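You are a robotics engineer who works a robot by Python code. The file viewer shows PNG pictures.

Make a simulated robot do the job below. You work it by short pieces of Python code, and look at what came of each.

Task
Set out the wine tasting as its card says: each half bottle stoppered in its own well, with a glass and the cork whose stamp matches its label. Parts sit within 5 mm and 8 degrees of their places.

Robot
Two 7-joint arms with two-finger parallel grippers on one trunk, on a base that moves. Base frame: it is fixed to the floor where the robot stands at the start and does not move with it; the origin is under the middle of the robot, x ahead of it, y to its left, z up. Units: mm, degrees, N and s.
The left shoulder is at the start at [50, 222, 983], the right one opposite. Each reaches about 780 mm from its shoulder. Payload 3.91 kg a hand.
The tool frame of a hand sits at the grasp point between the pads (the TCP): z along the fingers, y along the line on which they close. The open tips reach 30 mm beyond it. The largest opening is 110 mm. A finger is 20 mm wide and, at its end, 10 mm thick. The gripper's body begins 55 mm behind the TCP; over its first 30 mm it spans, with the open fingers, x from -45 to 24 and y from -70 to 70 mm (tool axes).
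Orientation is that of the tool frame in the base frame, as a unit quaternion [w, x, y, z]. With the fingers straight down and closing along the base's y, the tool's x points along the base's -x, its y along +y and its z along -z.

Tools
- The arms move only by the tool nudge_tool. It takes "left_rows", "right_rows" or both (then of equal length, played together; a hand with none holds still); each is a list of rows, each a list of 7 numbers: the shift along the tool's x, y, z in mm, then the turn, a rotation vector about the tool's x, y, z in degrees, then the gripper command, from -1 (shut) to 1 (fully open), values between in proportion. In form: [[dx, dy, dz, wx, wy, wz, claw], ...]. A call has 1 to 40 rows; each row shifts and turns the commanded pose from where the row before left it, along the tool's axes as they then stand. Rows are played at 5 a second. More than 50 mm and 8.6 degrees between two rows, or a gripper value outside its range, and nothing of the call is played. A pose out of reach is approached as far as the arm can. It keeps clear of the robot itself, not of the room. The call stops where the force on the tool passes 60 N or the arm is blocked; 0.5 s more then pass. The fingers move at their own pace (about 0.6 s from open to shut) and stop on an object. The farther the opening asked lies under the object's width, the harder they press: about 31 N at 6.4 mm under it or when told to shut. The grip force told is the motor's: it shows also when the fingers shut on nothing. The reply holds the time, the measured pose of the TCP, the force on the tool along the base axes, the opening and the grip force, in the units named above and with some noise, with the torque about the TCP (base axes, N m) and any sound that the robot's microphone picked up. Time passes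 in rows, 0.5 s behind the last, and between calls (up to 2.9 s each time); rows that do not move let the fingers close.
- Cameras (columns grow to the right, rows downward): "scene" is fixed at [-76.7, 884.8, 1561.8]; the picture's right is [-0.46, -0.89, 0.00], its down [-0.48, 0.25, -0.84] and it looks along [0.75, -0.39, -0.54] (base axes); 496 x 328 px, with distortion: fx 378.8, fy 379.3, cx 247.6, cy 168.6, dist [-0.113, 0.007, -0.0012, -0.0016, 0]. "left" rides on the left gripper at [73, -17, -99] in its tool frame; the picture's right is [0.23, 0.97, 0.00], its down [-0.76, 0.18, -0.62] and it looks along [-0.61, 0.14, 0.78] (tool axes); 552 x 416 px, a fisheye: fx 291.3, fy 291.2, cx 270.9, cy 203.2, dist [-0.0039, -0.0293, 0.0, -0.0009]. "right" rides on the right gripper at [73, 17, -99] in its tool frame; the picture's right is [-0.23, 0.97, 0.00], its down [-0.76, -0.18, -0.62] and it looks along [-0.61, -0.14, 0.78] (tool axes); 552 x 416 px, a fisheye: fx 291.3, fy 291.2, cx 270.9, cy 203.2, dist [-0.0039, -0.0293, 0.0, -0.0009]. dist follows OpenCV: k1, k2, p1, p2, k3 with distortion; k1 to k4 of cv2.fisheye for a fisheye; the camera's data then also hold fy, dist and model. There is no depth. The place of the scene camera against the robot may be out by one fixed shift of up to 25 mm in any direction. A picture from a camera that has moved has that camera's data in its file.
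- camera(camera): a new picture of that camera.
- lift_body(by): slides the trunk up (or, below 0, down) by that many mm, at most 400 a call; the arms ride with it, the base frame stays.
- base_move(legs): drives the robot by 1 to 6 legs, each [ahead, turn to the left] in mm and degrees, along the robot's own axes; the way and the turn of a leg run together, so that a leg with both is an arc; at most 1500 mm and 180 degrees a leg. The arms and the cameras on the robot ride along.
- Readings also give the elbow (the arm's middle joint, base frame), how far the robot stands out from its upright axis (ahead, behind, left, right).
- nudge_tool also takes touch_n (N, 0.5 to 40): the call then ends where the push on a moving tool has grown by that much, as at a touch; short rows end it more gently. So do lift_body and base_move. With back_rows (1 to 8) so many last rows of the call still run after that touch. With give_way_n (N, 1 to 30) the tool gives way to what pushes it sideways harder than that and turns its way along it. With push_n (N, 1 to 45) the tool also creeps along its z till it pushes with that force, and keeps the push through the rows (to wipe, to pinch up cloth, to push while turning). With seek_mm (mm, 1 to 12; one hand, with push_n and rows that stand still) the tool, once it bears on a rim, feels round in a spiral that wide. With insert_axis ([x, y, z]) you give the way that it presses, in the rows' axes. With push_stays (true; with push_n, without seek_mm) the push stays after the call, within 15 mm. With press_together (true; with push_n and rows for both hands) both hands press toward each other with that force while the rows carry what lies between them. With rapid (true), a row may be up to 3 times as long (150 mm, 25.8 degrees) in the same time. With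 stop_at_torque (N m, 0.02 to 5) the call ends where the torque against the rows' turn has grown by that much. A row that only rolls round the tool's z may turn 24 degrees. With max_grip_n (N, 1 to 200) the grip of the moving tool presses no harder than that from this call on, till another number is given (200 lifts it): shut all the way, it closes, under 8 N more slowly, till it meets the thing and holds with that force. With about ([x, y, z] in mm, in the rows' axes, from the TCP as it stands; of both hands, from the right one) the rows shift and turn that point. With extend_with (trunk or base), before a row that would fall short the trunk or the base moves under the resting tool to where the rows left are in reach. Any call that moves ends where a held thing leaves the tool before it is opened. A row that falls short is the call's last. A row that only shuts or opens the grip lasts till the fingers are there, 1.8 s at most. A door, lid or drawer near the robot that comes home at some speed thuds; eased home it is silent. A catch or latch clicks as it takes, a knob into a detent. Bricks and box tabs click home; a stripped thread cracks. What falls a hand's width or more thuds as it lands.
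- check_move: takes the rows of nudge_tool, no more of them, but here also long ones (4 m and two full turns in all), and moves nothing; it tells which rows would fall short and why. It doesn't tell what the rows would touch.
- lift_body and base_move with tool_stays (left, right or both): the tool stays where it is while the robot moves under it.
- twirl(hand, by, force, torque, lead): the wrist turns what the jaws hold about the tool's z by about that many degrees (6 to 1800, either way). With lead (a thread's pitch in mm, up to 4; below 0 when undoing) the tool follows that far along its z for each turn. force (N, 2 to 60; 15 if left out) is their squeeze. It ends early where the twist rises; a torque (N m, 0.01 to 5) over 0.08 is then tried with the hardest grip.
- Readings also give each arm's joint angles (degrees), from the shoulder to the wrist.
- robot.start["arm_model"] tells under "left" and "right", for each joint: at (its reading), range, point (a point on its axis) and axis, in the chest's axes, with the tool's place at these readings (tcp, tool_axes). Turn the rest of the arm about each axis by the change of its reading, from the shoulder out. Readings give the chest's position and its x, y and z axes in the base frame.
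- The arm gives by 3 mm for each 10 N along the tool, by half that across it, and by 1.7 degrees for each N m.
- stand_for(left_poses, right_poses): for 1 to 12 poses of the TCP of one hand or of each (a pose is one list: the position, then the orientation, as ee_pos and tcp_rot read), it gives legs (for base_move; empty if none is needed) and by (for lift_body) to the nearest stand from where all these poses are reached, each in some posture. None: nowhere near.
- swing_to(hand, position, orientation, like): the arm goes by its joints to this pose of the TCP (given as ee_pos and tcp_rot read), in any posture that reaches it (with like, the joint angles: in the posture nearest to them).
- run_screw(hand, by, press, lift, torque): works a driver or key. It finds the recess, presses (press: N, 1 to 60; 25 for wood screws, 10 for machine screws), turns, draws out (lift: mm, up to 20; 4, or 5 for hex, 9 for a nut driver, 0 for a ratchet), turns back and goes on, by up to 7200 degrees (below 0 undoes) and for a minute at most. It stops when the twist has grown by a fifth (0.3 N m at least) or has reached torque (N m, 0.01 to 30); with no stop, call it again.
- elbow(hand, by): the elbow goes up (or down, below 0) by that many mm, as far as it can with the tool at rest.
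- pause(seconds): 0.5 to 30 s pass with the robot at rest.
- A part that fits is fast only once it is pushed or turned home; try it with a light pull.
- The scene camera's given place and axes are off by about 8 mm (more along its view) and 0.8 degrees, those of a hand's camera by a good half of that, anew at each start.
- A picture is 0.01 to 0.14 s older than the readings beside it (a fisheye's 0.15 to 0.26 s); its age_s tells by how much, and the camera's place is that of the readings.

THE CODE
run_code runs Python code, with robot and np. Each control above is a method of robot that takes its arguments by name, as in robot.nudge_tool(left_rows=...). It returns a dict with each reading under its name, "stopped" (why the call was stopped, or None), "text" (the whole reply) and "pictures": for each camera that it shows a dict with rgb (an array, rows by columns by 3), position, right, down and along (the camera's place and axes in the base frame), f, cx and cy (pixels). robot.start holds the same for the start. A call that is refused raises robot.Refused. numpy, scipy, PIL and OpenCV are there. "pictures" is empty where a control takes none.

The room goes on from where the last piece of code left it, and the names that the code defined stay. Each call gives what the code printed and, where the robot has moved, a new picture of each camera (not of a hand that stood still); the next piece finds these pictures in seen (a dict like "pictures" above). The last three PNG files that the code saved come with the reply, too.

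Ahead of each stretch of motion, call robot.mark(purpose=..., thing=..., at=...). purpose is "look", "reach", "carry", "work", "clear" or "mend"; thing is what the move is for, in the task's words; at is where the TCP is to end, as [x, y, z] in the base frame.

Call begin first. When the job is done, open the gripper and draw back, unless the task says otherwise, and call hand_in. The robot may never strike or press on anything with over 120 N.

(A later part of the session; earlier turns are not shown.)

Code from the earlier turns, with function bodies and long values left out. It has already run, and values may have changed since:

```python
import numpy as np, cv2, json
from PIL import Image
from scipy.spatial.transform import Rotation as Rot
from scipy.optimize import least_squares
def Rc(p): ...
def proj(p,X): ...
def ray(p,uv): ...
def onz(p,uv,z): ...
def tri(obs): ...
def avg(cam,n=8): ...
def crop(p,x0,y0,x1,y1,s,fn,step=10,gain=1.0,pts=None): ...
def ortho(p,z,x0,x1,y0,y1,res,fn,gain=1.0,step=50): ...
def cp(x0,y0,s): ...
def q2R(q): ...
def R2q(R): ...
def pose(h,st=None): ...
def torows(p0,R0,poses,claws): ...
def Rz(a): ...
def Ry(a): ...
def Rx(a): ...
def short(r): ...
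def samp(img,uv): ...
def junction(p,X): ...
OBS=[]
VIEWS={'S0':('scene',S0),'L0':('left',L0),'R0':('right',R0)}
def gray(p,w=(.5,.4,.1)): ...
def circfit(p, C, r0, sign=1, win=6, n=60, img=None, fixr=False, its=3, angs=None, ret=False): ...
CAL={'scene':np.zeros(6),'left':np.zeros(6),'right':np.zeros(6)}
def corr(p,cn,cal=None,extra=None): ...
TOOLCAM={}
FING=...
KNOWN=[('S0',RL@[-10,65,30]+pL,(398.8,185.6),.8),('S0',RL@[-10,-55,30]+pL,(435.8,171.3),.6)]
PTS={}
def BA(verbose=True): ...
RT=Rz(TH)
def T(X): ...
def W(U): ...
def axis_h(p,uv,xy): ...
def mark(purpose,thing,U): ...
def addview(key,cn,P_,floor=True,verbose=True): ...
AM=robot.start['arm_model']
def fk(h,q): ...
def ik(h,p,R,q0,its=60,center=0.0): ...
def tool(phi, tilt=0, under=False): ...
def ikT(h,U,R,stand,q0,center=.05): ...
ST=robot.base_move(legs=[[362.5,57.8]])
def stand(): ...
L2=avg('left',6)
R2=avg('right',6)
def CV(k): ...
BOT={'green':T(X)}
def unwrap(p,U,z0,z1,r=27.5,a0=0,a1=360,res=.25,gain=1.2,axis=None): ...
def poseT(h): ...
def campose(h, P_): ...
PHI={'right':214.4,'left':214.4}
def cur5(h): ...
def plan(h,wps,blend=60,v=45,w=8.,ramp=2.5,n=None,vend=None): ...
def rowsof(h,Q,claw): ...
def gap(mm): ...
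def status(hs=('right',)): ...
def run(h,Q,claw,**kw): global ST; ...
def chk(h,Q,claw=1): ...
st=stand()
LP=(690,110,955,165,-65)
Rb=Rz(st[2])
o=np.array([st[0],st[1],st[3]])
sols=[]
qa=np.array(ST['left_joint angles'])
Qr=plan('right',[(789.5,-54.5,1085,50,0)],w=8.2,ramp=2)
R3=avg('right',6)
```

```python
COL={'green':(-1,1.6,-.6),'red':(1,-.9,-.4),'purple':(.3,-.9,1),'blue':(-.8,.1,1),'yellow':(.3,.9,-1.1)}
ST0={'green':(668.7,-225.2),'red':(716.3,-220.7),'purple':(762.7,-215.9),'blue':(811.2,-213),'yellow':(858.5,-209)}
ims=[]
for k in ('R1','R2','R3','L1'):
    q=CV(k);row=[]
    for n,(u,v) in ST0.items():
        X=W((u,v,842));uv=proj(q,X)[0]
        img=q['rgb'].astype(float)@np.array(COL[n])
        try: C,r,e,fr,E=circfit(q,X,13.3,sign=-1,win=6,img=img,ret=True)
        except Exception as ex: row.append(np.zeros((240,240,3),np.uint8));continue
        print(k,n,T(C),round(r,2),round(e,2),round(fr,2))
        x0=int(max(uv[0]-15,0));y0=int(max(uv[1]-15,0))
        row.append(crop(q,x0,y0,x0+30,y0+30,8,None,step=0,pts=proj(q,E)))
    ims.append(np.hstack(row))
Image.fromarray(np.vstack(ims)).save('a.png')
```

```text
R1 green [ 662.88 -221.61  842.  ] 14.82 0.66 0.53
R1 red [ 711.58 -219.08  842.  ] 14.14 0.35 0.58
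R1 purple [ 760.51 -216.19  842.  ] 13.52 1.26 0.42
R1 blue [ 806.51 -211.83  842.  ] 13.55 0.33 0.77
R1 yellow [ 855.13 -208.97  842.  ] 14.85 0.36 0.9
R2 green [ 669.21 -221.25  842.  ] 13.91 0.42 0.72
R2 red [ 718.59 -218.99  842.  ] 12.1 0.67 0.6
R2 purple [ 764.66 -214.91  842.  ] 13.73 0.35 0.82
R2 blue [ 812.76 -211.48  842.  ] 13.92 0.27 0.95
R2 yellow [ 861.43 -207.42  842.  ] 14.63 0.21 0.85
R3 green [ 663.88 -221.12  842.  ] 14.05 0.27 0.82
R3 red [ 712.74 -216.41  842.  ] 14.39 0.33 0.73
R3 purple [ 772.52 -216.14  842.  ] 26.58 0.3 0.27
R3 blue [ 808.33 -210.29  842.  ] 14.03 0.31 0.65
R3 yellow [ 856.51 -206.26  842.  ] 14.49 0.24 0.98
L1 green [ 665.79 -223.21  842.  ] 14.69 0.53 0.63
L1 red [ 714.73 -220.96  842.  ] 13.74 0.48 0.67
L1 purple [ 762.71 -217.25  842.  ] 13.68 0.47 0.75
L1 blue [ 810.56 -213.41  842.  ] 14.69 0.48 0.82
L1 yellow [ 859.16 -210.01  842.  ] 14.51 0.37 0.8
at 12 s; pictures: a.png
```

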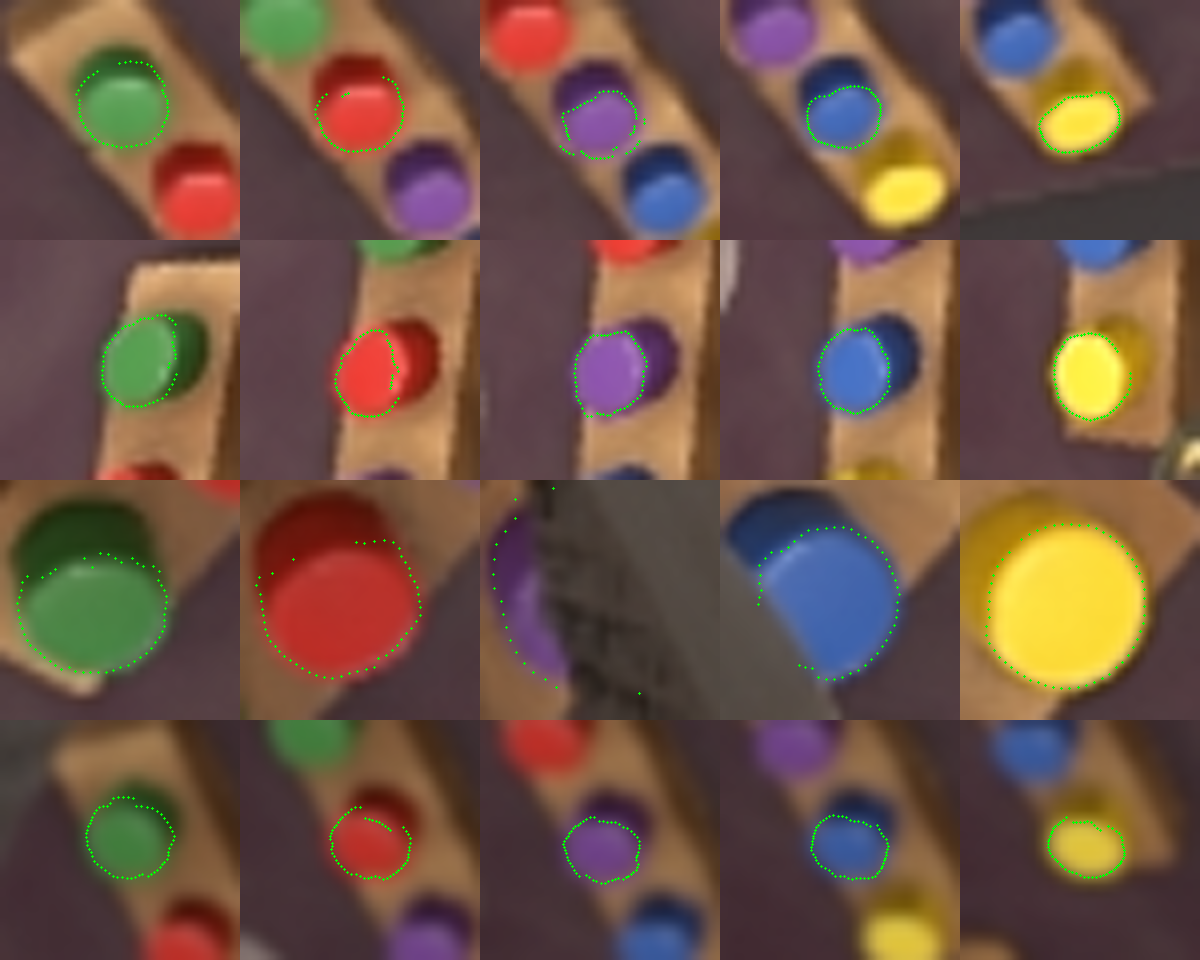

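```python
def addstop(k,n,X0,r=14.3):
    q=CV(k);img=gray(q,(.3,.6,.1)) if n=='yellow' else q['rgb'].astype(float)@np.array(COL[n])
    C,r_,e,fr=circfit(q,X0,r,sign=-1,win=6,img=img);OBS[:]=[o for o in OBS if not(o[0]==k and o[1]=='s_'+n)]
    if fr>.7 and abs(r_-r)<1.2: OBS.append((k,'s_'+n,proj(q,C)[0],.3))
    print(k,n,T(C),round(r_,2),fr)
for k in ('R1','R2','R3','L1'): addstop(k,'yellow',W((859,-209,842)))
PTS['s_yellow']=W((859,-209,842))
EX={};SIG=[.5,.12]
from scipy.sparse import lil_matrix
def BA(verbose=True):
    names=sorted({o[1] for o in OBS}); vks=list(VIEWS); ni={n:i for i,n in enumerate(names)}; nv=18+6*len(vks)
    x0=np.concatenate([CAL['scene'],CAL['left'],CAL['right'],np.concatenate([EX.get(k,np.zeros(6)) for k in vks]),np.array([PTS[n] for n in names]).ravel()])
    byv={k:[o for o in OBS if o[0]==k] for k in vks}
    pre={k:([ni[o[1]] for o in v],np.array([o[2] for o in v]),np.array([o[3] for o in v])[:,None]) for k,v in byv.items() if v}
    def f(x,rep=False):
        cal={'scene':x[:6],'left':x[6:12],'right':x[12:18]};ex=x[18:nv].reshape(-1,6);X=x[nv:].reshape(-1,3)
        r=[x[:6]/[12,12,15,.6,.6,.6],x[6:12]/[3,3,4,.4,.4,.4],x[12:18]/[3,3,4,.4,.4,.4]]
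        for i,k in enumerate(vks):
            cn,P_=VIEWS[k];q=corr(P_,cn,cal,ex[i]); r.append(ex[i]/([.01]*3+[.001]*3 if cn=='scene' else [SIG[0]]*3+[SIG[1]]*3))
            if k in pre:
                e=proj(q,X[pre[k][0]])-pre[k][1]; r.append((e/pre[k][2]).ravel())
                if rep: print(k,'rms',np.sqrt((e**2).mean()).round(2),'ex',ex[i],[(o[1],ee.round(1).tolist()) for o,ee in zip(byv[k],e) if np.abs(ee).max()>.6])
            for vk,XX,uv,sg in KNOWN:
                if vk==k: r.append((proj(q,XX)[0]-uv)/sg)
        for h in FING:
            e=proj(corr(TOOLCAM[h],h,cal),[a for a,b in FING[h]])-np.array([b for a,b in FING[h]]); r.append(e.ravel()/.7)
            if rep: print(h,'fing',e.round(1).tolist())
        r.append(np.array([X[ni[n],2]/.5 for n in names if n[0]=='J']))
        for g in ('r','w'):
            zz=np.array([X[ni[n],2] for n in names if n[0]==g and len(n)==2]); r.append((zz-zz.mean())/.1)
        return np.concatenate(r)
    s=least_squares(f,x0,loss='soft_l1',f_scale=2,x_scale='jac',max_nfev=25); x=s.x
    CAL.update({'scene':x[:6],'left':x[6:12],'right':x[12:18]})
    X=x[nv:].reshape(-1,3)
    for i,k in enumerate(vks): EX[k]=x[18+6*i:24+6*i]
    for n in names: PTS[n]=X[ni[n]]
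    if verbose:
        f(x,True); cov=np.linalg.pinv(s.jac.T@s.jac); sd=np.sqrt(np.diag(cov))
        for i,k in enumerate(CAL): print(k,CAL[k],'+-',sd[6*i:6*i+6])
        for n in names:
            if n[0]!='J': print(n,T(PTS[n]),sd[nv+3*ni[n]:][:3])
def CV(k,ex=True): return corr(VIEWS[k][1],VIEWS[k][0],None,EX.get(k) if ex else None)
BA()
```

```text
R1 yellow [ 855.36 -209.2   842.  ] 15.05 0.8333333333333334
R2 yellow [ 861.4  -207.71  842.  ] 14.35 1.0
R3 yellow [ 856.53 -206.75  842.  ] 14.33 1.0
L1 yellow [ 859.47 -210.32  842.  ] 14.68 1.0
S0 rms 0.04 ex [ 0. -0.  0. -0.  0.  0.] []
L0 rms 0.05 ex [ 0.21 -0.1   0.1   0.   -0.05 -0.02] []
R0 rms 0.06 ex [ 0.06  0.02 -0.03 -0.02  0.01 -0.08] []
L1 rms 0.06 ex [ 0.24 -0.07  0.05 -0.02  0.07  0.02] []
R1 rms 0.06 ex [ 0.27  0.26  0.07 -0.13  0.06  0.02] []
S1 rms 0.04 ex [ 0.  0. -0.  0. -0. -0.] []
L2 rms 0.09 ex [ 0.23 -0.07 -0.32  0.06  0.1   0.07] []
R2 rms 0.05 ex [-0.17 -0.24 -0.17  0.22 -0.12  0.02] []
R3 rms 0.04 ex [ 0.37 -0.12  0.07  0.01  0.17  0.15] []
left fing [[0.2, -0.6], [-0.1, 1.9], [-0.2, -0.8], [-0.7, 0.4]]
right fing [[-0.4, -0.2], [0.5, 0.8], [-0.3, -0.8], [-0.3, 0.5]]
scene [ 5.06 -0.48 -8.5   0.38  0.37  0.07] +- [1.55 1.57 1.61 0.09 0.08 0.1 ]
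left [ 1.15 -3.07  6.39  0.15  0.05  0.17] +- [0.33 0.34 0.45 0.1  0.1  0.09]
right [-0.99  2.27  1.38 -0.06  0.35  0.43] +- [0.35 0.34 0.47 0.1  0.09 0.09]
r1 [693.27 478.84 822.08] [0.95 0.88 0.9 ]
r2 [692.92 379.17 822.07] [0.85 0.76 0.89]
r3 [692.73 279.65 822.08] [0.78 0.68 0.89]
r4 [692.59 179.98 822.05] [0.71 0.61 0.89]
r5 [692.69  80.16 822.06] [0.66 0.58 0.89]
s_yellow [ 858.02 -207.52  843.94] [1.08 1.03 1.54]
w1 [853.39 478.65 827.61] [1.1  1.01 1.09]
w2 [853.4  378.99 827.6 ] [1.04 0.92 1.09]
w3 [853.46 279.47 827.6 ] [0.96 0.82 1.09]
w4 [853.51 179.76 827.6 ] [0.9  0.76 1.09]
w5 [853.38  80.07 827.59] [0.91 0.77 1.09]
at 12 s; pictures: none, as the robot has not moved
```

```python
def orthoT(p,z,u0,u1,v0,v1,res,fn=None,gain=1.0,step=10,circles=()):
    us=np.arange(u1,u0,-res);vs=np.arange(v1,v0,-res);UU,VV=np.meshgrid(us,vs,indexing='ij')
    uv=proj(p,W(np.stack([UU.ravel(),VV.ravel(),np.full(UU.size,z)],1))).reshape(*UU.shape,2).astype(np.float32)
    c=np.clip(cv2.remap(p['rgb'],uv[...,0],uv[...,1],cv2.INTER_CUBIC).astype(float)*gain,0,255).astype(np.uint8).copy()
    if step:
        for x in range(int(np.ceil(u0/step)*step),int(u1),step):
            v=int(round((u1-x)/res)); cv2.line(c,(0,v),(8,v),(0,255,255),1); cv2.putText(c,str(x),(10,v+4),0,.35,(0,255,255),1)
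        for y in range(int(np.ceil(v0/step)*step),int(v1),step):
            u=int(round((v1-y)/res)); cv2.line(c,(u,0),(u,8),(0,255,255),1); cv2.putText(c,str(y),(u-12,20),0,.35,(0,255,255),1)
    for (cu,cv_,r) in circles:
        for an in np.linspace(0,6.283,48,endpoint=False): cv2.circle(c,(int(round((v1-cv_-r*np.sin(an))/res)),int(round((u1-cu-r*np.cos(an))/res))),1,(0,255,0),-1)
    if fn: Image.fromarray(c).save(fn)
    return c
def sideview(p,U,z0,z1,hw=45,res=.25,gain=1.2):
    d=T(p['position'])[:2]-np.array(U[:2]);d/=np.linalg.norm(d);e=np.array([-d[1],d[0],0])
    Z,A=np.meshgrid(np.arange(z1,z0,-res),np.arange(-hw,hw,res),indexing='ij')
    P=np.array([U[0],U[1],0])+A[...,None]*e+Z[...,None]*[0,0,1]
    uv=proj(p,W(P.reshape(-1,3))).reshape(*Z.shape,2).astype(np.float32)
    c=np.clip(cv2.remap(p['rgb'],uv[...,0],uv[...,1],cv2.INTER_CUBIC).astype(float)*gain,0,255).astype(np.uint8).copy()
    for z in range(int(np.ceil(z0/10)*10),int(z1),10):
        v=int((z1-z)/res);cv2.line(c,(0,v),(8,v),(0,255,255),1);cv2.putText(c,str(z),(10,v+4),0,.35,(0,255,255),1)
    for x in range(-int(hw//10)*10,int(hw),10):
        u=int((x+hw)/res);cv2.line(c,(u,0),(u,8),(0,255,255),1);cv2.putText(c,str(x),(u-8,20),0,.35,(0,255,255),1)
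    return c
g=BOT['green']
Image.fromarray(np.hstack([orthoT(CV(k),1023,765,815,-80,-30,.1,gain=1.3,circles=[(g[0],g[1],14.5)]) for k in ('R3','R2','L1')])).save('a.png')
Image.fromarray(np.hstack([sideview(CV(k),g,790,1045) for k in ('S1','R2','L1')])).save('b.png')
```

```text
at 12 s; pictures: a.png, b.png
```

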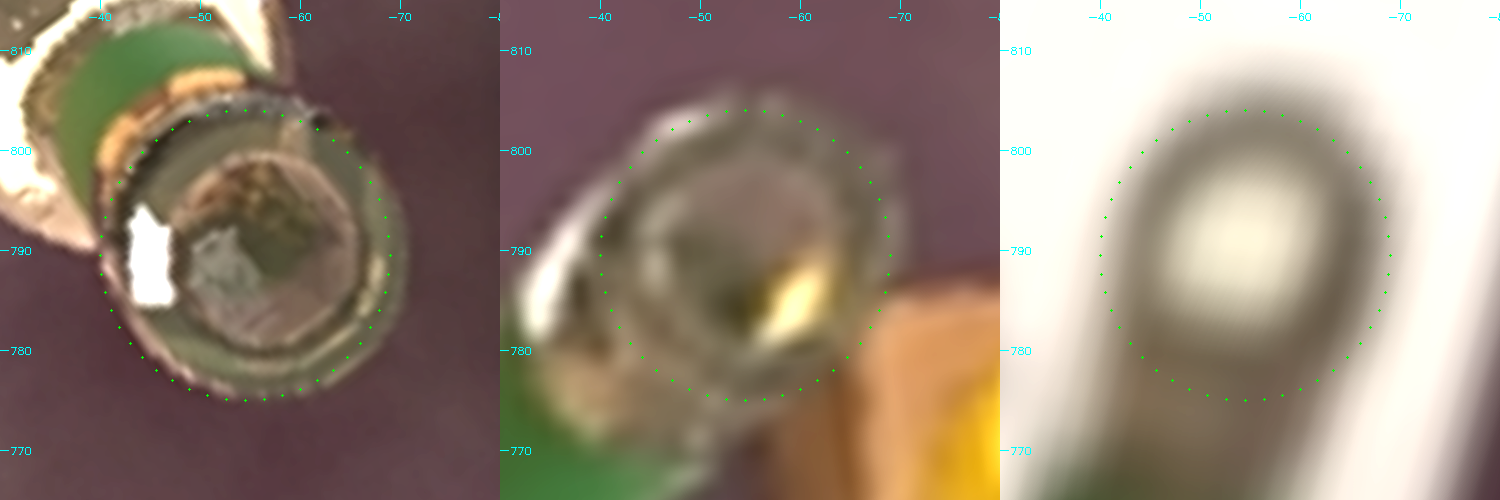

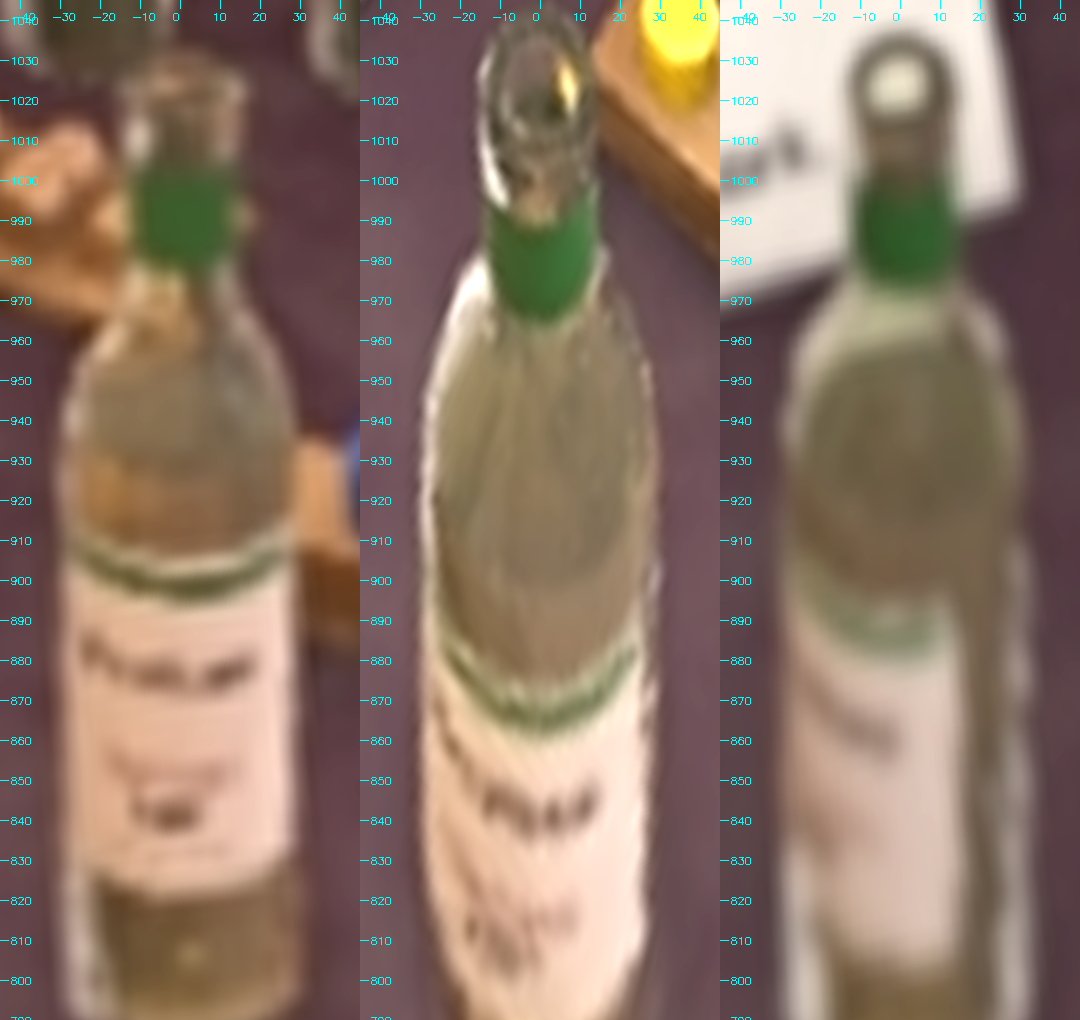

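```python
LP=(682,140,968,163,-63)
q,ep,er,pts=ikT('left',LP[:3],tool(*LP[3:]),stand(),[10,10,-50,123,0,-60,7]);print(q,ep,pts[3])
mark('look','labels of the half bottles',LP[:3])
try:
    ST=robot.swing_to(hand='left',position=W(LP[:3]).tolist(),orientation=R2q(RT@tool(*LP[3:])),like=q.tolist());PHI['left']=LP[3];status(('left','right'))
except robot.Refused as e: print('refused',e)
```

```text
[ 10.13   5.73 -53.4  128.25   4.39 -66.58   9.14] 1.936529630828516e-07 [308.37 295.25 888.86]
refused it found no way there; nothing moved
at 12 s; pictures: scene
```

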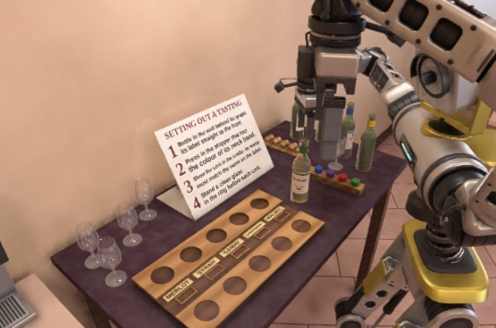

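```python
rng=np.random.default_rng(0);st=stand();Rb=Rz(st[2]);o=np.array([st[0],st[1],st[3]]);qa=np.array(ST['left_joint angles']);rg=np.array(AM['left']['range'])
def swingeval(h,qa,qb):
    X=np.array([Rb@fk(h,qa+(qb-qa)*t)[0]+o for t in np.linspace(0,1,13)]);d=X[-1]-X[0];t=np.clip((X-X[0])@d/(d@d),0,1)
    return np.linalg.norm(X-X[0]-t[:,None]*d,axis=1).max(),min(X[0,2],X[-1,2])-X[:,2].min()
for LP in [(682,140,968,163,-63),(660,260,1000,150,-55),(640,330,1100,170,-55),(600,420,1150,190,-45)]:
    res=[]
    for i in range(70):
        q,ep,er,pts=ikT('left',LP[:3],tool(*LP[3:]),st,rng.uniform(rg[:,0],rg[:,1]),center=0)
        if ep<1 and er<.5:
            dv,sk=swingeval('left',qa,q);res.append((dv+2*max(sk-30,0),q,dv,sk,pts[3]))
    res.sort(key=lambda r:r[0]);print(LP,len(res))
    for r in res[:6]:print('  ',r[1].round(),round(r[2]),round(r[3]),r[4].round())
```

```text
(682, 140, 968, 163, -63) 17
   [ 123.  -17. -141.  128.   -3.  -63.  153.] 360 0 [ 521.  306. 1319.]
   [ 119.  -12. -139.  128.   -3.  -62.  146.] 368 0 [ 520.  334. 1304.]
   [  95.    9. -123.  128.    0.  -62.  109.] 394 19 [ 490.  441. 1194.]
   [  94.   10. -122.  128.    0.  -62.  107.] 395 21 [ 488.  443. 1188.]
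   [  92.   11. -120.  128.    1.  -62.  104.] 398 25 [ 484.  448. 1178.]
   [  89.   13. -118.  128.    1.  -62.  101.] 401 30 [ 479.  453. 1164.]
(660, 260, 1000, 150, -55) 34
   [ 122.   28. -143.  130.  161.   19.  -54.] 188 0 [ 382.  488. 1310.]
   [ 123.   28. -144.  130.  159.   20.  -51.] 190 0 [ 384.  485. 1314.]
   [-66. 144.  47. 130.   8. -18.  92.] 210 0 [ 363.  514. 1270.]
   [-65. 145.  46. 130.   5. -18.  97.] 213 0 [ 365.  511. 1275.]
   [ 61.  47. -75. 130.  54. -44.  21.] 316 19 [ 307.  525. 1079.]
   [ 73.  48. -88. 130.  52. -38.  28.] 322 8 [ 314.  535. 1118.]
(640, 330, 1100, 170, -55) 32
   [-64. 124.  69. 137.  56. -39.  58.] 111 0 [ 265.  537. 1253.]
   [-61. 124.  66. 137.  55. -38.  59.] 114 0 [ 265.  535. 1260.]
   [-58. 125.  63. 137.  55. -36.  61.] 118 0 [ 265.  532. 1271.]
   [-44. 131.  47. 137.  48. -28.  73.] 135 0 [ 269.  512. 1318.]
   [-44. 131.  47. 137.  48. -28.  74.] 136 0 [ 269.  511. 1319.]
   [-40. 134.  42. 137.  43. -25.  81.] 144 0 [ 272.  500. 1338.]
(600, 420, 1150, 190, -45) 33
   [-29. 122.  46. 132.  85. -47.  51.] 61 0 [ 202.  503. 1320.]
   [-28. 122.  45. 132.  85. -46.  51.] 61 0 [ 202.  502. 1323.]
   [-28. 122.  45. 132.  85. -46.  51.] 61 0 [ 202.  502. 1323.]
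   [-24. 125.  40. 132.  86. -43.  52.] 64 0 [ 201.  492. 1339.]
   [ -8. 147.  16. 132.  99. -17.  50.] 66 0 [ 217.  407. 1428.]
   [ -8. 147.  16. 132.  99. -17.  50.] 67 0 [ 217.  407. 1427.]
at 12 s; pictures: none, as the robot has not moved
```

```python
from scipy.optimize import minimize
LP=(682,140,968,163,-63);Rf=tool(*LP[3:])
def cost(q):
    x,R_,pts,_=fk('left',q);X=Rb@x+o;dv,sk=swingeval('left',qa,q);el=Rb@pts[3]+o
    ang=np.degrees(np.linalg.norm(Rot.from_matrix(Rb@R_@Rf.T).as_rotvec()))
    return np.linalg.norm(X-LP[:3])+2*ang+5*max(dv-180,0)+5*max(sk-30,0)+10*max(q[1]-72,0)+3*max(el[2]-1150,0)+5*max(1000-X[2],0)
for q0 in ([20,70,-20,110,70,-80,20],[60,60,-60,125,60,-50,20],[0,70,0,130,100,-60,20]):
    s=minimize(cost,q0,method='Powell',bounds=[(a_+8,b_-6) for a_,b_ in rg],options={'maxfev':900})
    q=s.x;x,R_,pts,_=fk('left',q);print(q.round(),round(s.fun),(Rb@x+o).round(),(Rb@R_[:,2]).round(2),(Rb@R_[:,0]).round(2),swingeval('left',qa,q),(Rb@pts[3]+o).round())
for tgt in [(690,240,1000,145,-55),(700,220,1000,140,-60),(715,215,1010,135,-65),(725,205,1010,125,-65),(700,190,1000,130,-65),(690,190,980,135,-60),(720,180,1030,130,-70)]:
    Ql=plan('left',[tgt]);print(tgt,end=' ');chk('left',Ql)
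```

```text
[ 30.  64. -20. 138.  99. -55.  -7.] 290 [ 565.  323. 1096.] [ 0.69 -0.55 -0.47] [-0.47  0.15 -0.87] (np.float64(179.99999958022036), np.float64(9.93957472762304)) [ 184.  513. 1069.]
[ 33.  59. -23. 138. 105. -68.  -5.] 303 [ 537.  296. 1080.] [ 0.5  -0.64 -0.59] [-0.6   0.24 -0.77] (np.float64(179.9999999858486), np.float64(6.373602035076374)) [ 205.  514. 1058.]
[ -9.  42.  -0. 133.  -3. -57.  21.] 569 [ 535.  567. 1000.] [ 0.67  0.68 -0.3 ] [-0.5   0.11 -0.86] (np.float64(180.00011330143454), np.float64(14.521090275499205)) [138. 405. 959.]
(690, 240, 1000, 145, -55) 14 left hand would fall short: row 13, 14 (row 13: joint 1, 2 at its end (1 is at the shoulder); short by 11.0 mm and 2.0 degrees; another posture of the arm reaches the last pose; with extend_with the robot looks for a place from which the rows are in reach)
(700, 220, 1000, 140, -60) 15 left hand would fall short: row 13, 14, 15 (row 13: joint 1, 2 at its end (1 is at the shoulder); short by 7.0 mm and 1.0 degrees; another posture of the arm reaches the last pose; with extend_with the robot looks for a place from which the rows are in reach)
(715, 215, 1010, 135, -65) 16 left hand would fall short: row 14, 15, 16 (row 14: joint 1, 2 at its end (1 is at the shoulder); short by 13.0 mm and 3.0 degrees; another posture of the arm reaches the last pose; with extend_with the robot looks for a place from which the rows are in reach)
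(725, 205, 1010, 125, -65) 17 left hand would fall short: row 15, 16, 17 (row 15: joint 1, 2 at its end (1 is at the shoulder); short by 29.0 mm and 6.0 degrees; another posture of the arm reaches the last pose; with extend_with the robot looks for a place from which the rows are in reach)
(700, 190, 1000, 130, -65) 16 left hand would fall short: row 14, 15, 16 (row 14: joint 1, 2 at its end (1 is at the shoulder); short by 23.0 mm and 5.0 degrees; another posture of the arm reaches the last pose; with extend_with the robot looks for a place from which the rows are in reach)
(690, 190, 980, 135, -60) 15 left hand would fall short: row 13, 14, 15 (row 13: joint 1, 2 at its end (1 is at the shoulder); short by 32.0 mm and 6.0 degrees; another posture of the arm reaches the last pose; with extend_with the robot looks for a place from which the rows are in reach)
(720, 180, 1030, 130, -70) 17 left hand would fall short: row 15, 16, 17 (row 15: joint 1, 2 at its end (1 is at the shoulder); short by 30.0 mm and 7.0 degrees; another posture of the arm reaches the last pose; with extend_with the robot looks for a place from which the rows are in reach)
at 12 s; pictures: scene
```

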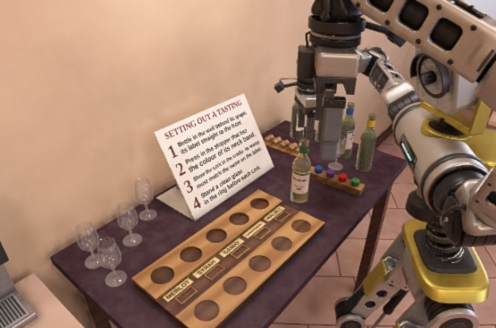

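```python
q=np.array([30,64,-20,137,99,-55,-7.]);x,R_,pts,_=fk('left',q);X=Rb@x+o;RR=Rb@R_
U_,_,V_=np.linalg.svd(RR);RR=U_@V_
print(X,swingeval('left',qa,q))
mark('look','labels of the half bottles',LP[:3])
try:
    ST=robot.swing_to(hand='left',position=W(X).tolist(),orientation=R2q(RT@RR),like=q.tolist());PHI['left']=160;status(('left','right'))
    def rowsof(h,Q,claw,nb=4):
        p,R=poseT(h);c=cur5(h);E=Rot.from_matrix(R@tool(c[3],c[4]).T).as_rotvec();N=len(Q)
        if np.degrees(np.linalg.norm(E))>2: nb=N
        ps=[(q[:3],Rot.from_rotvec(E*max(0,1-(i+1)/min(N,nb))).as_matrix()@tool(q[3],q[4])) for i,q in enumerate(Q)]
        return torows(p,R,ps,claw)
    Ql=plan('left',[LP],n=10);chk('left',Ql)
except robot.Refused as e: print('refused',e)
```

```text
[ 567.58  331.69 1098.01] (np.float64(178.63360060204718), np.float64(8.922349503218811))
t 14.6 stopped: None []
left [ 569.09  331.34 1097.9   147.62  -61.54] F [-0.28 -0.42 -0.1 ] M [ 0.02 -0.02  0.02] gap 109.8 grip 0.1 q [ 40.  72. -34. 137. 103. -46.  -9.] elbow [ 170.  522. 1112.] chest z 1181.4
right [ 790.56  -52.62 1083.7    50.04   -0.02] F [-1.86  0.22  0.5 ] M [-0.01  0.03  0.01] gap 70.2 grip 0.1 q [ 142.   80. -126.  127.  -74.   98.   29.] elbow [ 718. -330. 1228.] chest z 1181.4
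10 every row is in reach
at 15 s; pictures: scene, left
```

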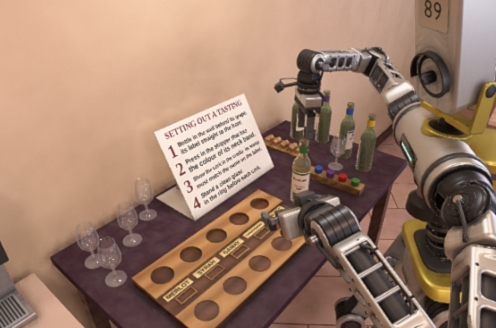

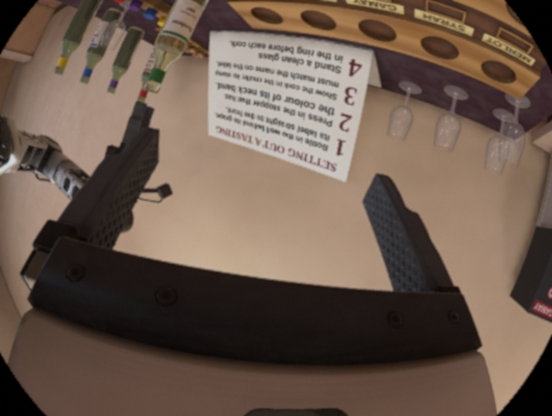

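```python
EST={}
def tcp_of(q,h):
    tc=corr(TOOLCAM[h],h);U_,_,V_=np.linalg.svd(Rc(q)@Rc(tc).T);R=U_@V_;return T(q['position']-R@tc['position']),RT.T@R
def poseT(h):
    if h in EST and EST[h][0]==ST['time']: return EST[h][1]
    p,R=pose(h); return T(p),RT.T@R
EST['right']=(ST['time'],tcp_of(CV('R3'),'right'));print(cur5('right'))
GR=(790.2,-56.1,1012,50,0)
Qr=plan('right',[GR],v=22,ramp=2);n0=len(Qr)
Ql=plan('left',[LP],n=n0+4);print(n0,len(Ql))
Qr=np.vstack([Qr,np.repeat(Qr[-1:],len(Ql)-n0,0)])
cl=list(np.linspace(gap(68),gap(44),n0))+[gap(34)]+[-1]*(len(Ql)-n0-1)
mark('reach','half bottle with the green neck band',GR[:3])
ST=robot.nudge_tool(right_rows=rowsof('right',Qr,cl),left_rows=rowsof('left',Ql,1));PHI['left']=LP[3];status(('left','right'))
R4=avg('right',6);L4=avg('left',10)
crop(L4,0,0,552,300,2.4,'a.png',step=50,gain=1.4)
```

```text
[ 790.56  -53.82 1083.77   50.05   -0.08]
6 10
t 17.0 stopped: None []
left [679.66 139.75 967.8  162.92 -62.82] F [-0.15 -0.37  0.5 ] M [ 0.02  0.03 -0.03] gap 109.8 grip 0.2 q [ 29.  16. -68. 128.   4. -64.  33.] elbow [346. 386. 930.] chest z 1181.4
right [ 788.27  -55.57 1013.2    49.97   -0.23] F [-0.45 -0.57  0.1 ] M [ 0.   -0.04 -0.03] gap 28.5 grip 30.8 q [ 133.   83. -130.  130.  -85.   89.   30.] elbow [ 719. -334. 1207.] chest z 1181.4
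at 17 s; pictures: scene, right, left, a.png
```

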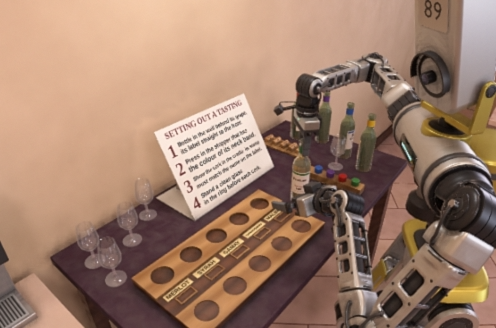

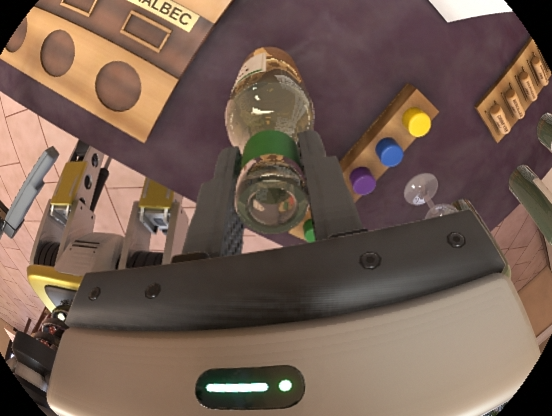

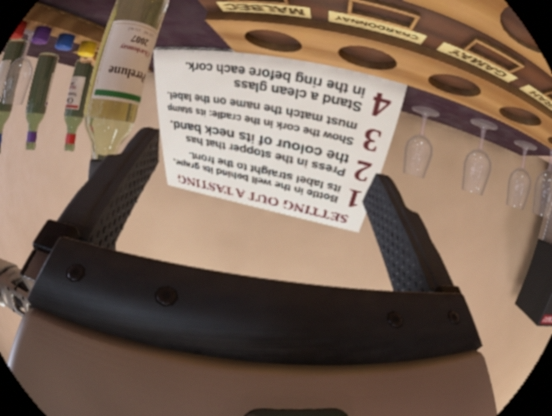

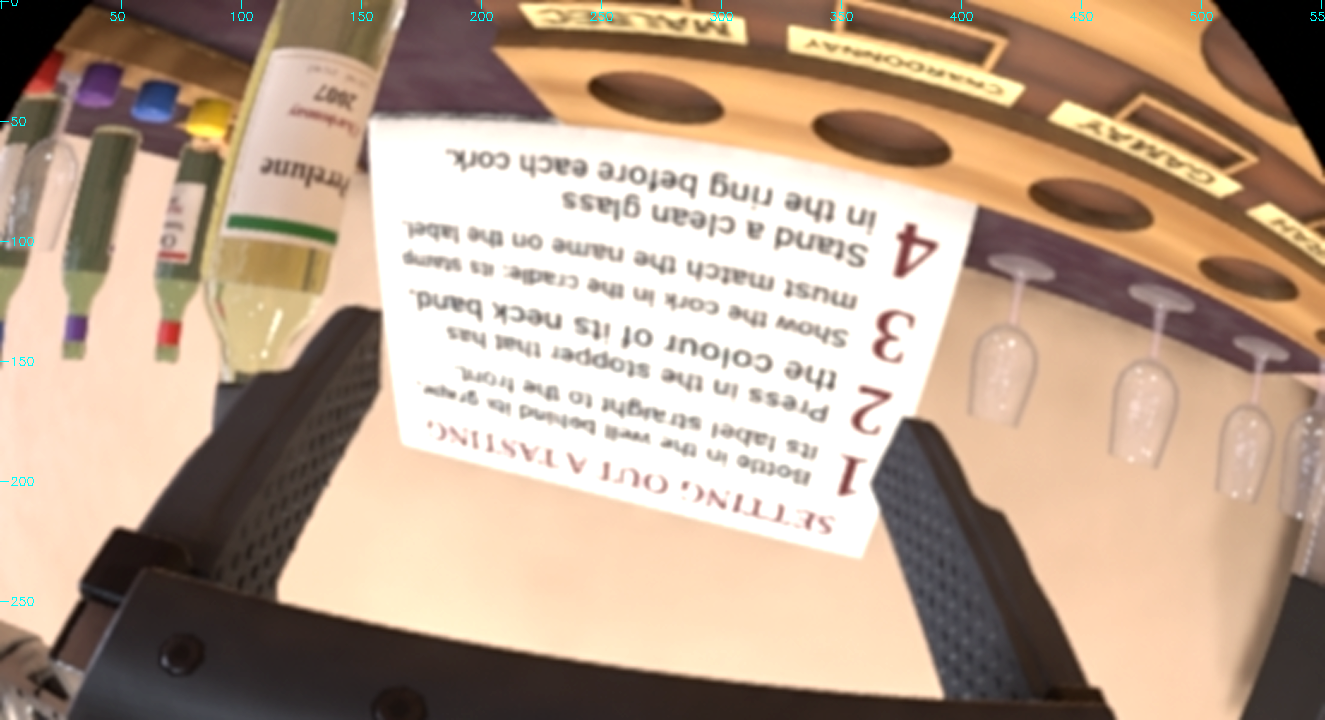

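```python
addview('R4','right',R4,floor=False);addview('L4','left',L4,floor=False);addstop('R4','yellow',PTS['s_yellow']);BA()
pT,RT_=tcp_of(CV('R4'),'right');print(pT,RT_)
g=np.array([790.2,-56.1,1023.5])
Image.fromarray(np.hstack([orthoT(CV('R4'),1023.5,765,815,-80,-30,.1,gain=1.5,circles=[(g[0],g[1],14.5),(g[0],g[1],9.5)]),orthoT(CV('R3'),1023.5,765,815,-80,-30,.1,gain=1.3,circles=[(g[0],g[1],14.5),(g[0],g[1],9.5)])])).save('a.png')
Image.fromarray(np.hstack([unwrap(CV(k),g,820,940,r=28.6,a0=20,a1=220,res=.2) for k in ('L4','S1','R2')])).save('b.png')
Image.fromarray(np.hstack([sideview(CV(k),g,790,1045) for k in ('L4','S1')])).save('c.png')
```

```text
R4 [('r4', [-0.1, 0.7], 30.3), ('r5', [-0.3, 0.8], 30.3)]
L4 [('w3', [7.4, 2.0], 30.7), ('w4', [7.6, 0.4], 30.8), ('w5', [7.8, -1.4], 30.7)]
R4 yellow [ 857.26 -206.96  843.94] 14.38 1.0
S0 rms 0.04 ex [ 0.  0.  0. -0.  0.  0.] []
L0 rms 0.06 ex [ 0.27  0.01  0.2  -0.05 -0.05 -0.01] []
R0 rms 0.06 ex [ 0.09  0.05 -0.02 -0.04  0.03 -0.06] []
L1 rms 0.06 ex [ 0.26 -0.03  0.13 -0.06  0.07  0.02] []
R1 rms 0.06 ex [ 0.33  0.24  0.11 -0.14  0.07  0.03] []
S1 rms 0.05 ex [ 0. -0. -0.  0. -0. -0.] []
L2 rms 0.09 ex [ 0.21 -0.   -0.34  0.02  0.06  0.05] []
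R2 rms 0.05 ex [-0.2  -0.21 -0.21  0.18 -0.13  0.02] []
R3 rms 0.04 ex [ 0.32 -0.1   0.01  0.02  0.11  0.16] []
R4 rms 0.06 ex [ 0.19  0.09 -0.18  0.01  0.05 -0.02] []
L4 rms 0.07 ex [-0.03 -0.22 -0.65  0.18  0.03  0.  ] []
left fing [[0.5, -0.5], [0.2, 1.9], [-0.6, -0.8], [-1.1, 0.3]]
right fing [[-0.2, -0.2], [0.6, 0.7], [-0.6, -0.8], [-0.5, 0.4]]
scene [ 5.41 -0.44 -8.76  0.42  0.34  0.13] +- [1.3  1.53 1.46 0.08 0.07 0.09]
left [ 1.14 -3.04  5.94  0.14  0.07  0.17] +- [0.33 0.33 0.44 0.09 0.09 0.08]
right [-1.02  2.28  1.05 -0.08  0.37  0.45] +- [0.34 0.33 0.46 0.1  0.08 0.08]
r1 [693.62 478.98 822.89] [0.77 0.74 0.66]
r2 [693.25 379.34 822.88] [0.69 0.63 0.66]
r3 [693.07 279.82 822.88] [0.63 0.55 0.65]
r4 [692.91 180.15 822.84] [0.56 0.47 0.65]
r5 [692.96  80.45 822.87] [0.51 0.43 0.65]
s_yellow [ 857.83 -206.8   845.09] [0.83 0.82 1.26]
w1 [853.65 478.76 828.66] [0.89 0.81 0.79]
w2 [853.65 379.11 828.65] [0.84 0.74 0.79]
w3 [853.73 279.5  828.64] [0.73 0.65 0.79]
w4 [853.71 179.95 828.65] [0.7  0.56 0.79]
w5 [853.58  80.49 828.65] [0.72 0.54 0.79]
[ 788.75  -55.52 1013.25] [[ 0.64  0.77 -0.  ]
 [ 0.77 -0.64 -0.  ]
 [-0.    0.   -1.  ]]
at 17 s; pictures: a.png, b.png, c.png
```

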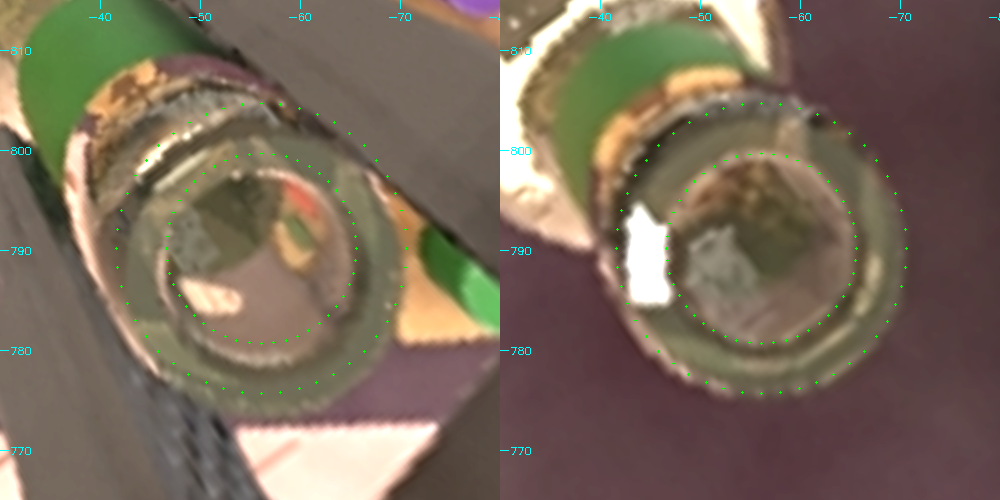

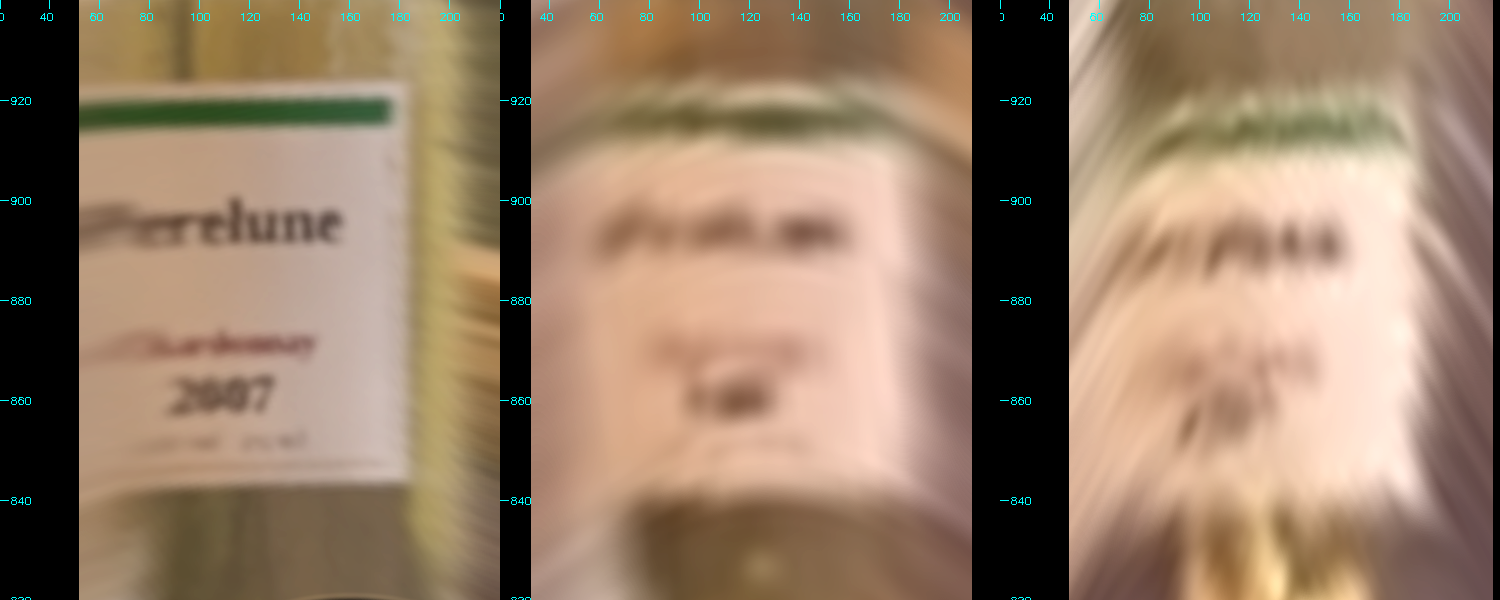

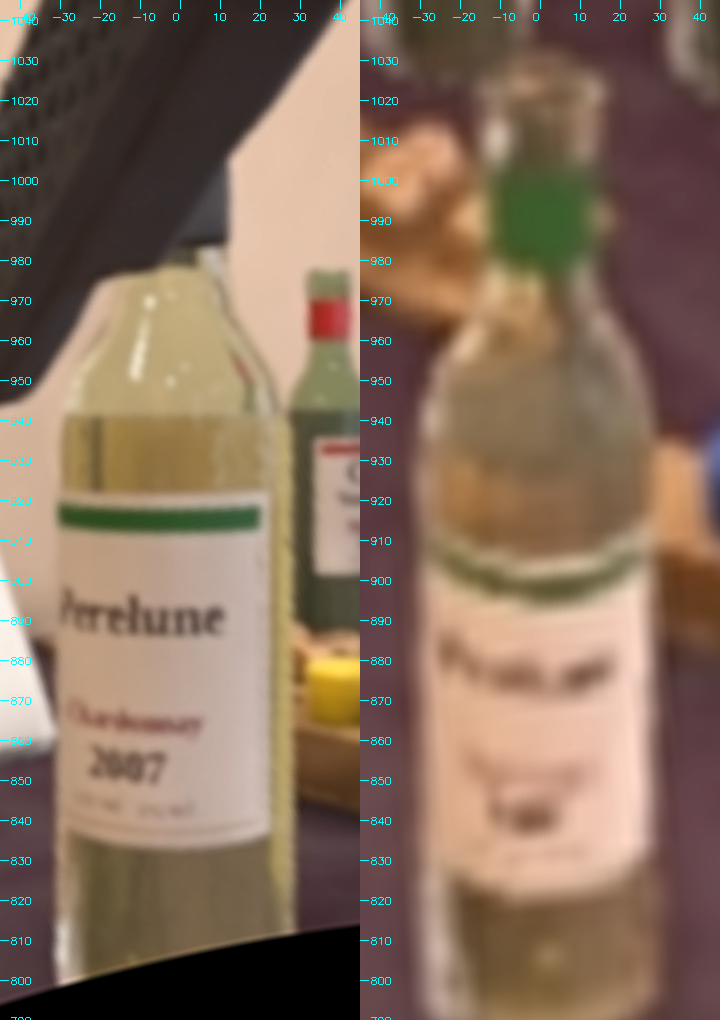

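```python
EST['right']=(ST['time'],tcp_of(CV('R4'),'right'))
WELL={k:T(PTS['w%d'%k]) for k in range(1,6)}
c=cur5('right');w4=WELL[4]
mark('carry','Chardonnay half bottle to its well',(w4[0],w4[1],1025))
Q=plan('right',[(c[0],c[1],1072,52,0),(w4[0],w4[1],1072,119,0),(w4[0],w4[1],1050,119,0)],blend=35,v=36,w=8)
print(len(Q));run('right',Q,-1)
R5=avg('right',6);L5=avg('left',10);S5=avg('scene',8)
addview('R5','right',R5,floor=False);addview('L5','left',L5,floor=False)
crop(L5,200,0,500,220,4,'a.png',step=50,gain=1.4)
```

```text
13
t 20.6 stopped: None []
right [ 855.94  176.62 1050.5   118.55    0.11] F [ 0.09 -0.04 -6.  ] M [-0.03 -0.01 -0.03] gap 28.5 grip 31.4 q [ 112.   34. -111.   86.  -72.   83.  -36.] elbow [ 799. -108. 1271.] chest z 1182.6
R5 [('r4', [1.1, 0.3], 30.2), ('r5', [0.7, 0.6], 30.2)]
L5 [('w2', [2.8, 1.4], 30.3), ('w3', [2.5, 0.8], 30.3), ('w5', [2.3, -0.0], 30.3)]
at 21 s; pictures: scene, right, a.png
```

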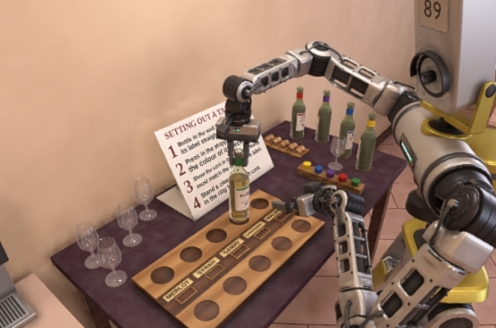

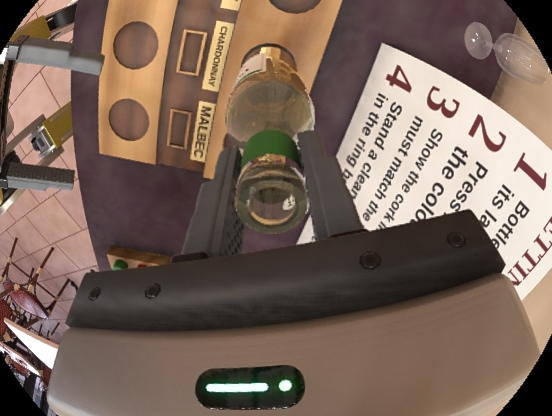

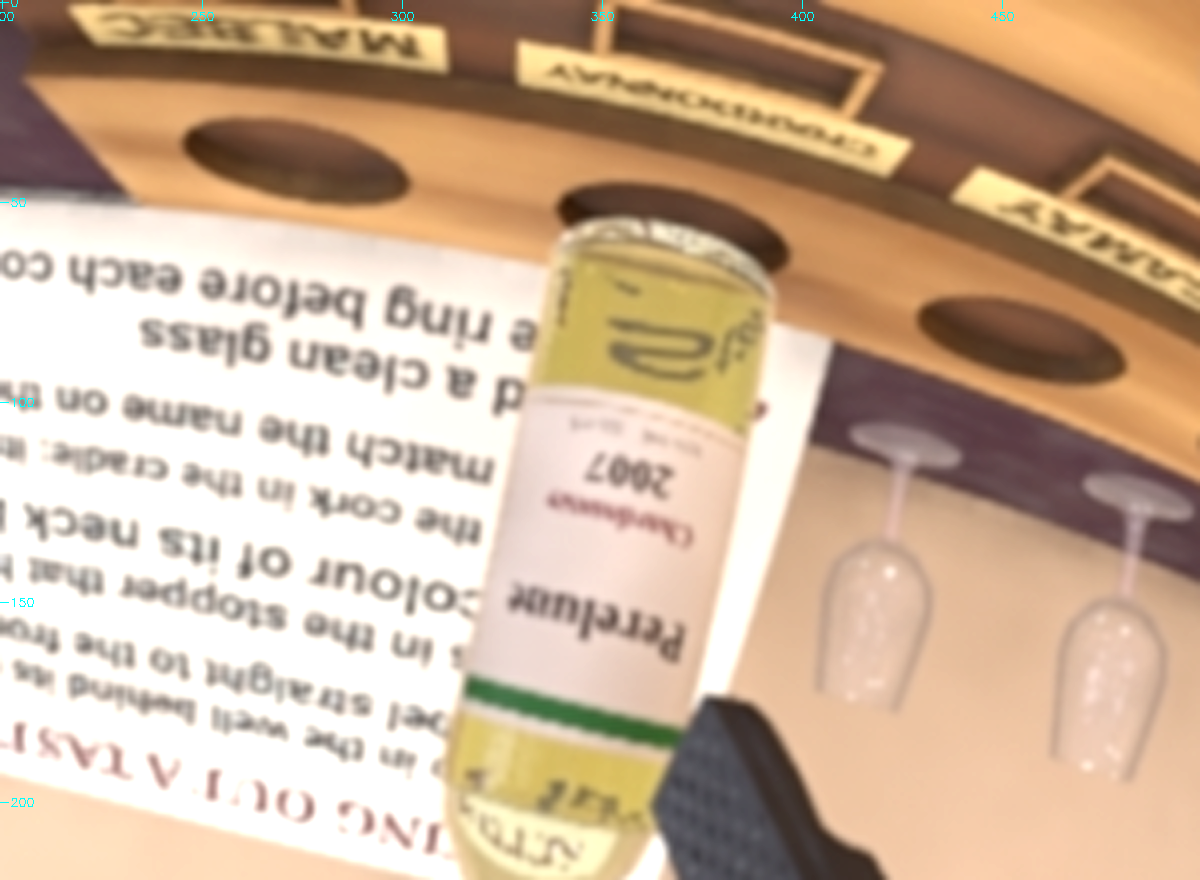

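```python
def resect(k):
    cn,P_=VIEWS[k];os=[o for o in OBS if o[0]==k]
    if not os: EX[k]=np.zeros(6);return CV(k)
    X=np.array([PTS[o[1]] for o in os]);uv=np.array([o[2] for o in os]);sg=np.array([o[3] for o in os])[:,None]
    f=lambda e:np.r_[((proj(corr(P_,cn,None,e),X)-uv)/sg).ravel(),e/([SIG[0]]*3+[SIG[1]]*3)]
    s=least_squares(f,np.zeros(6),loss='soft_l1',f_scale=2);EX[k]=s.x;print(k,'ex',s.x,'res',np.abs(s.fun[:-6]*.2).max().round(2));return CV(k)
def guides(c,hw,res,xs,col=(0,255,0)):
    for x in xs:
        u=int(round((x+hw)/res)); c[::6,u]=col
    return c
qR=resect('R5');qL=resect('L5');qS=corr(S5,'scene')
pT,RT_=tcp_of(qR,'right');print(pT,WELL[4])
Image.fromarray(np.hstack([guides(sideview(q,WELL[4],800,1000,res=.2),45,.2,[-30.2,-28.5,0,28.5,30.2]) for q in (qL,qS)])).save('a.png')
def circ3(U,r,n=90): 
    an=np.linspace(0,2*np.pi,n,endpoint=False);return W(np.array(U)+r*np.stack([np.cos(an),np.sin(an),0*an],1))
pts=np.vstack([proj(qR,circ3((pT[0],pT[1],pT[2]-210),28.5)),proj(qR,circ3((pT[0],pT[1],pT[2]-75),28.5)),proj(qR,circ3((pT[0],pT[1],pT[2]+10.5),14.5))])
crop(qR,205,25,335,245,5,'b.png',gain=1.3,pts=pts)
Image.fromarray(unwrap(qL,pT,850,980,r=28.6,a0=90,a1=270,res=.15)).save('c.png')
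```

```text
R5 ex [-0.2   0.11 -0.17  0.   -0.05 -0.1 ] res 0.15
L5 ex [-0.27 -0.04 -0.64  0.09  0.03 -0.04] res 0.12
[ 855.63  177.54 1050.38] [853.71 179.95 828.65]
at 21 s; pictures: a.png, b.png, c.png
```

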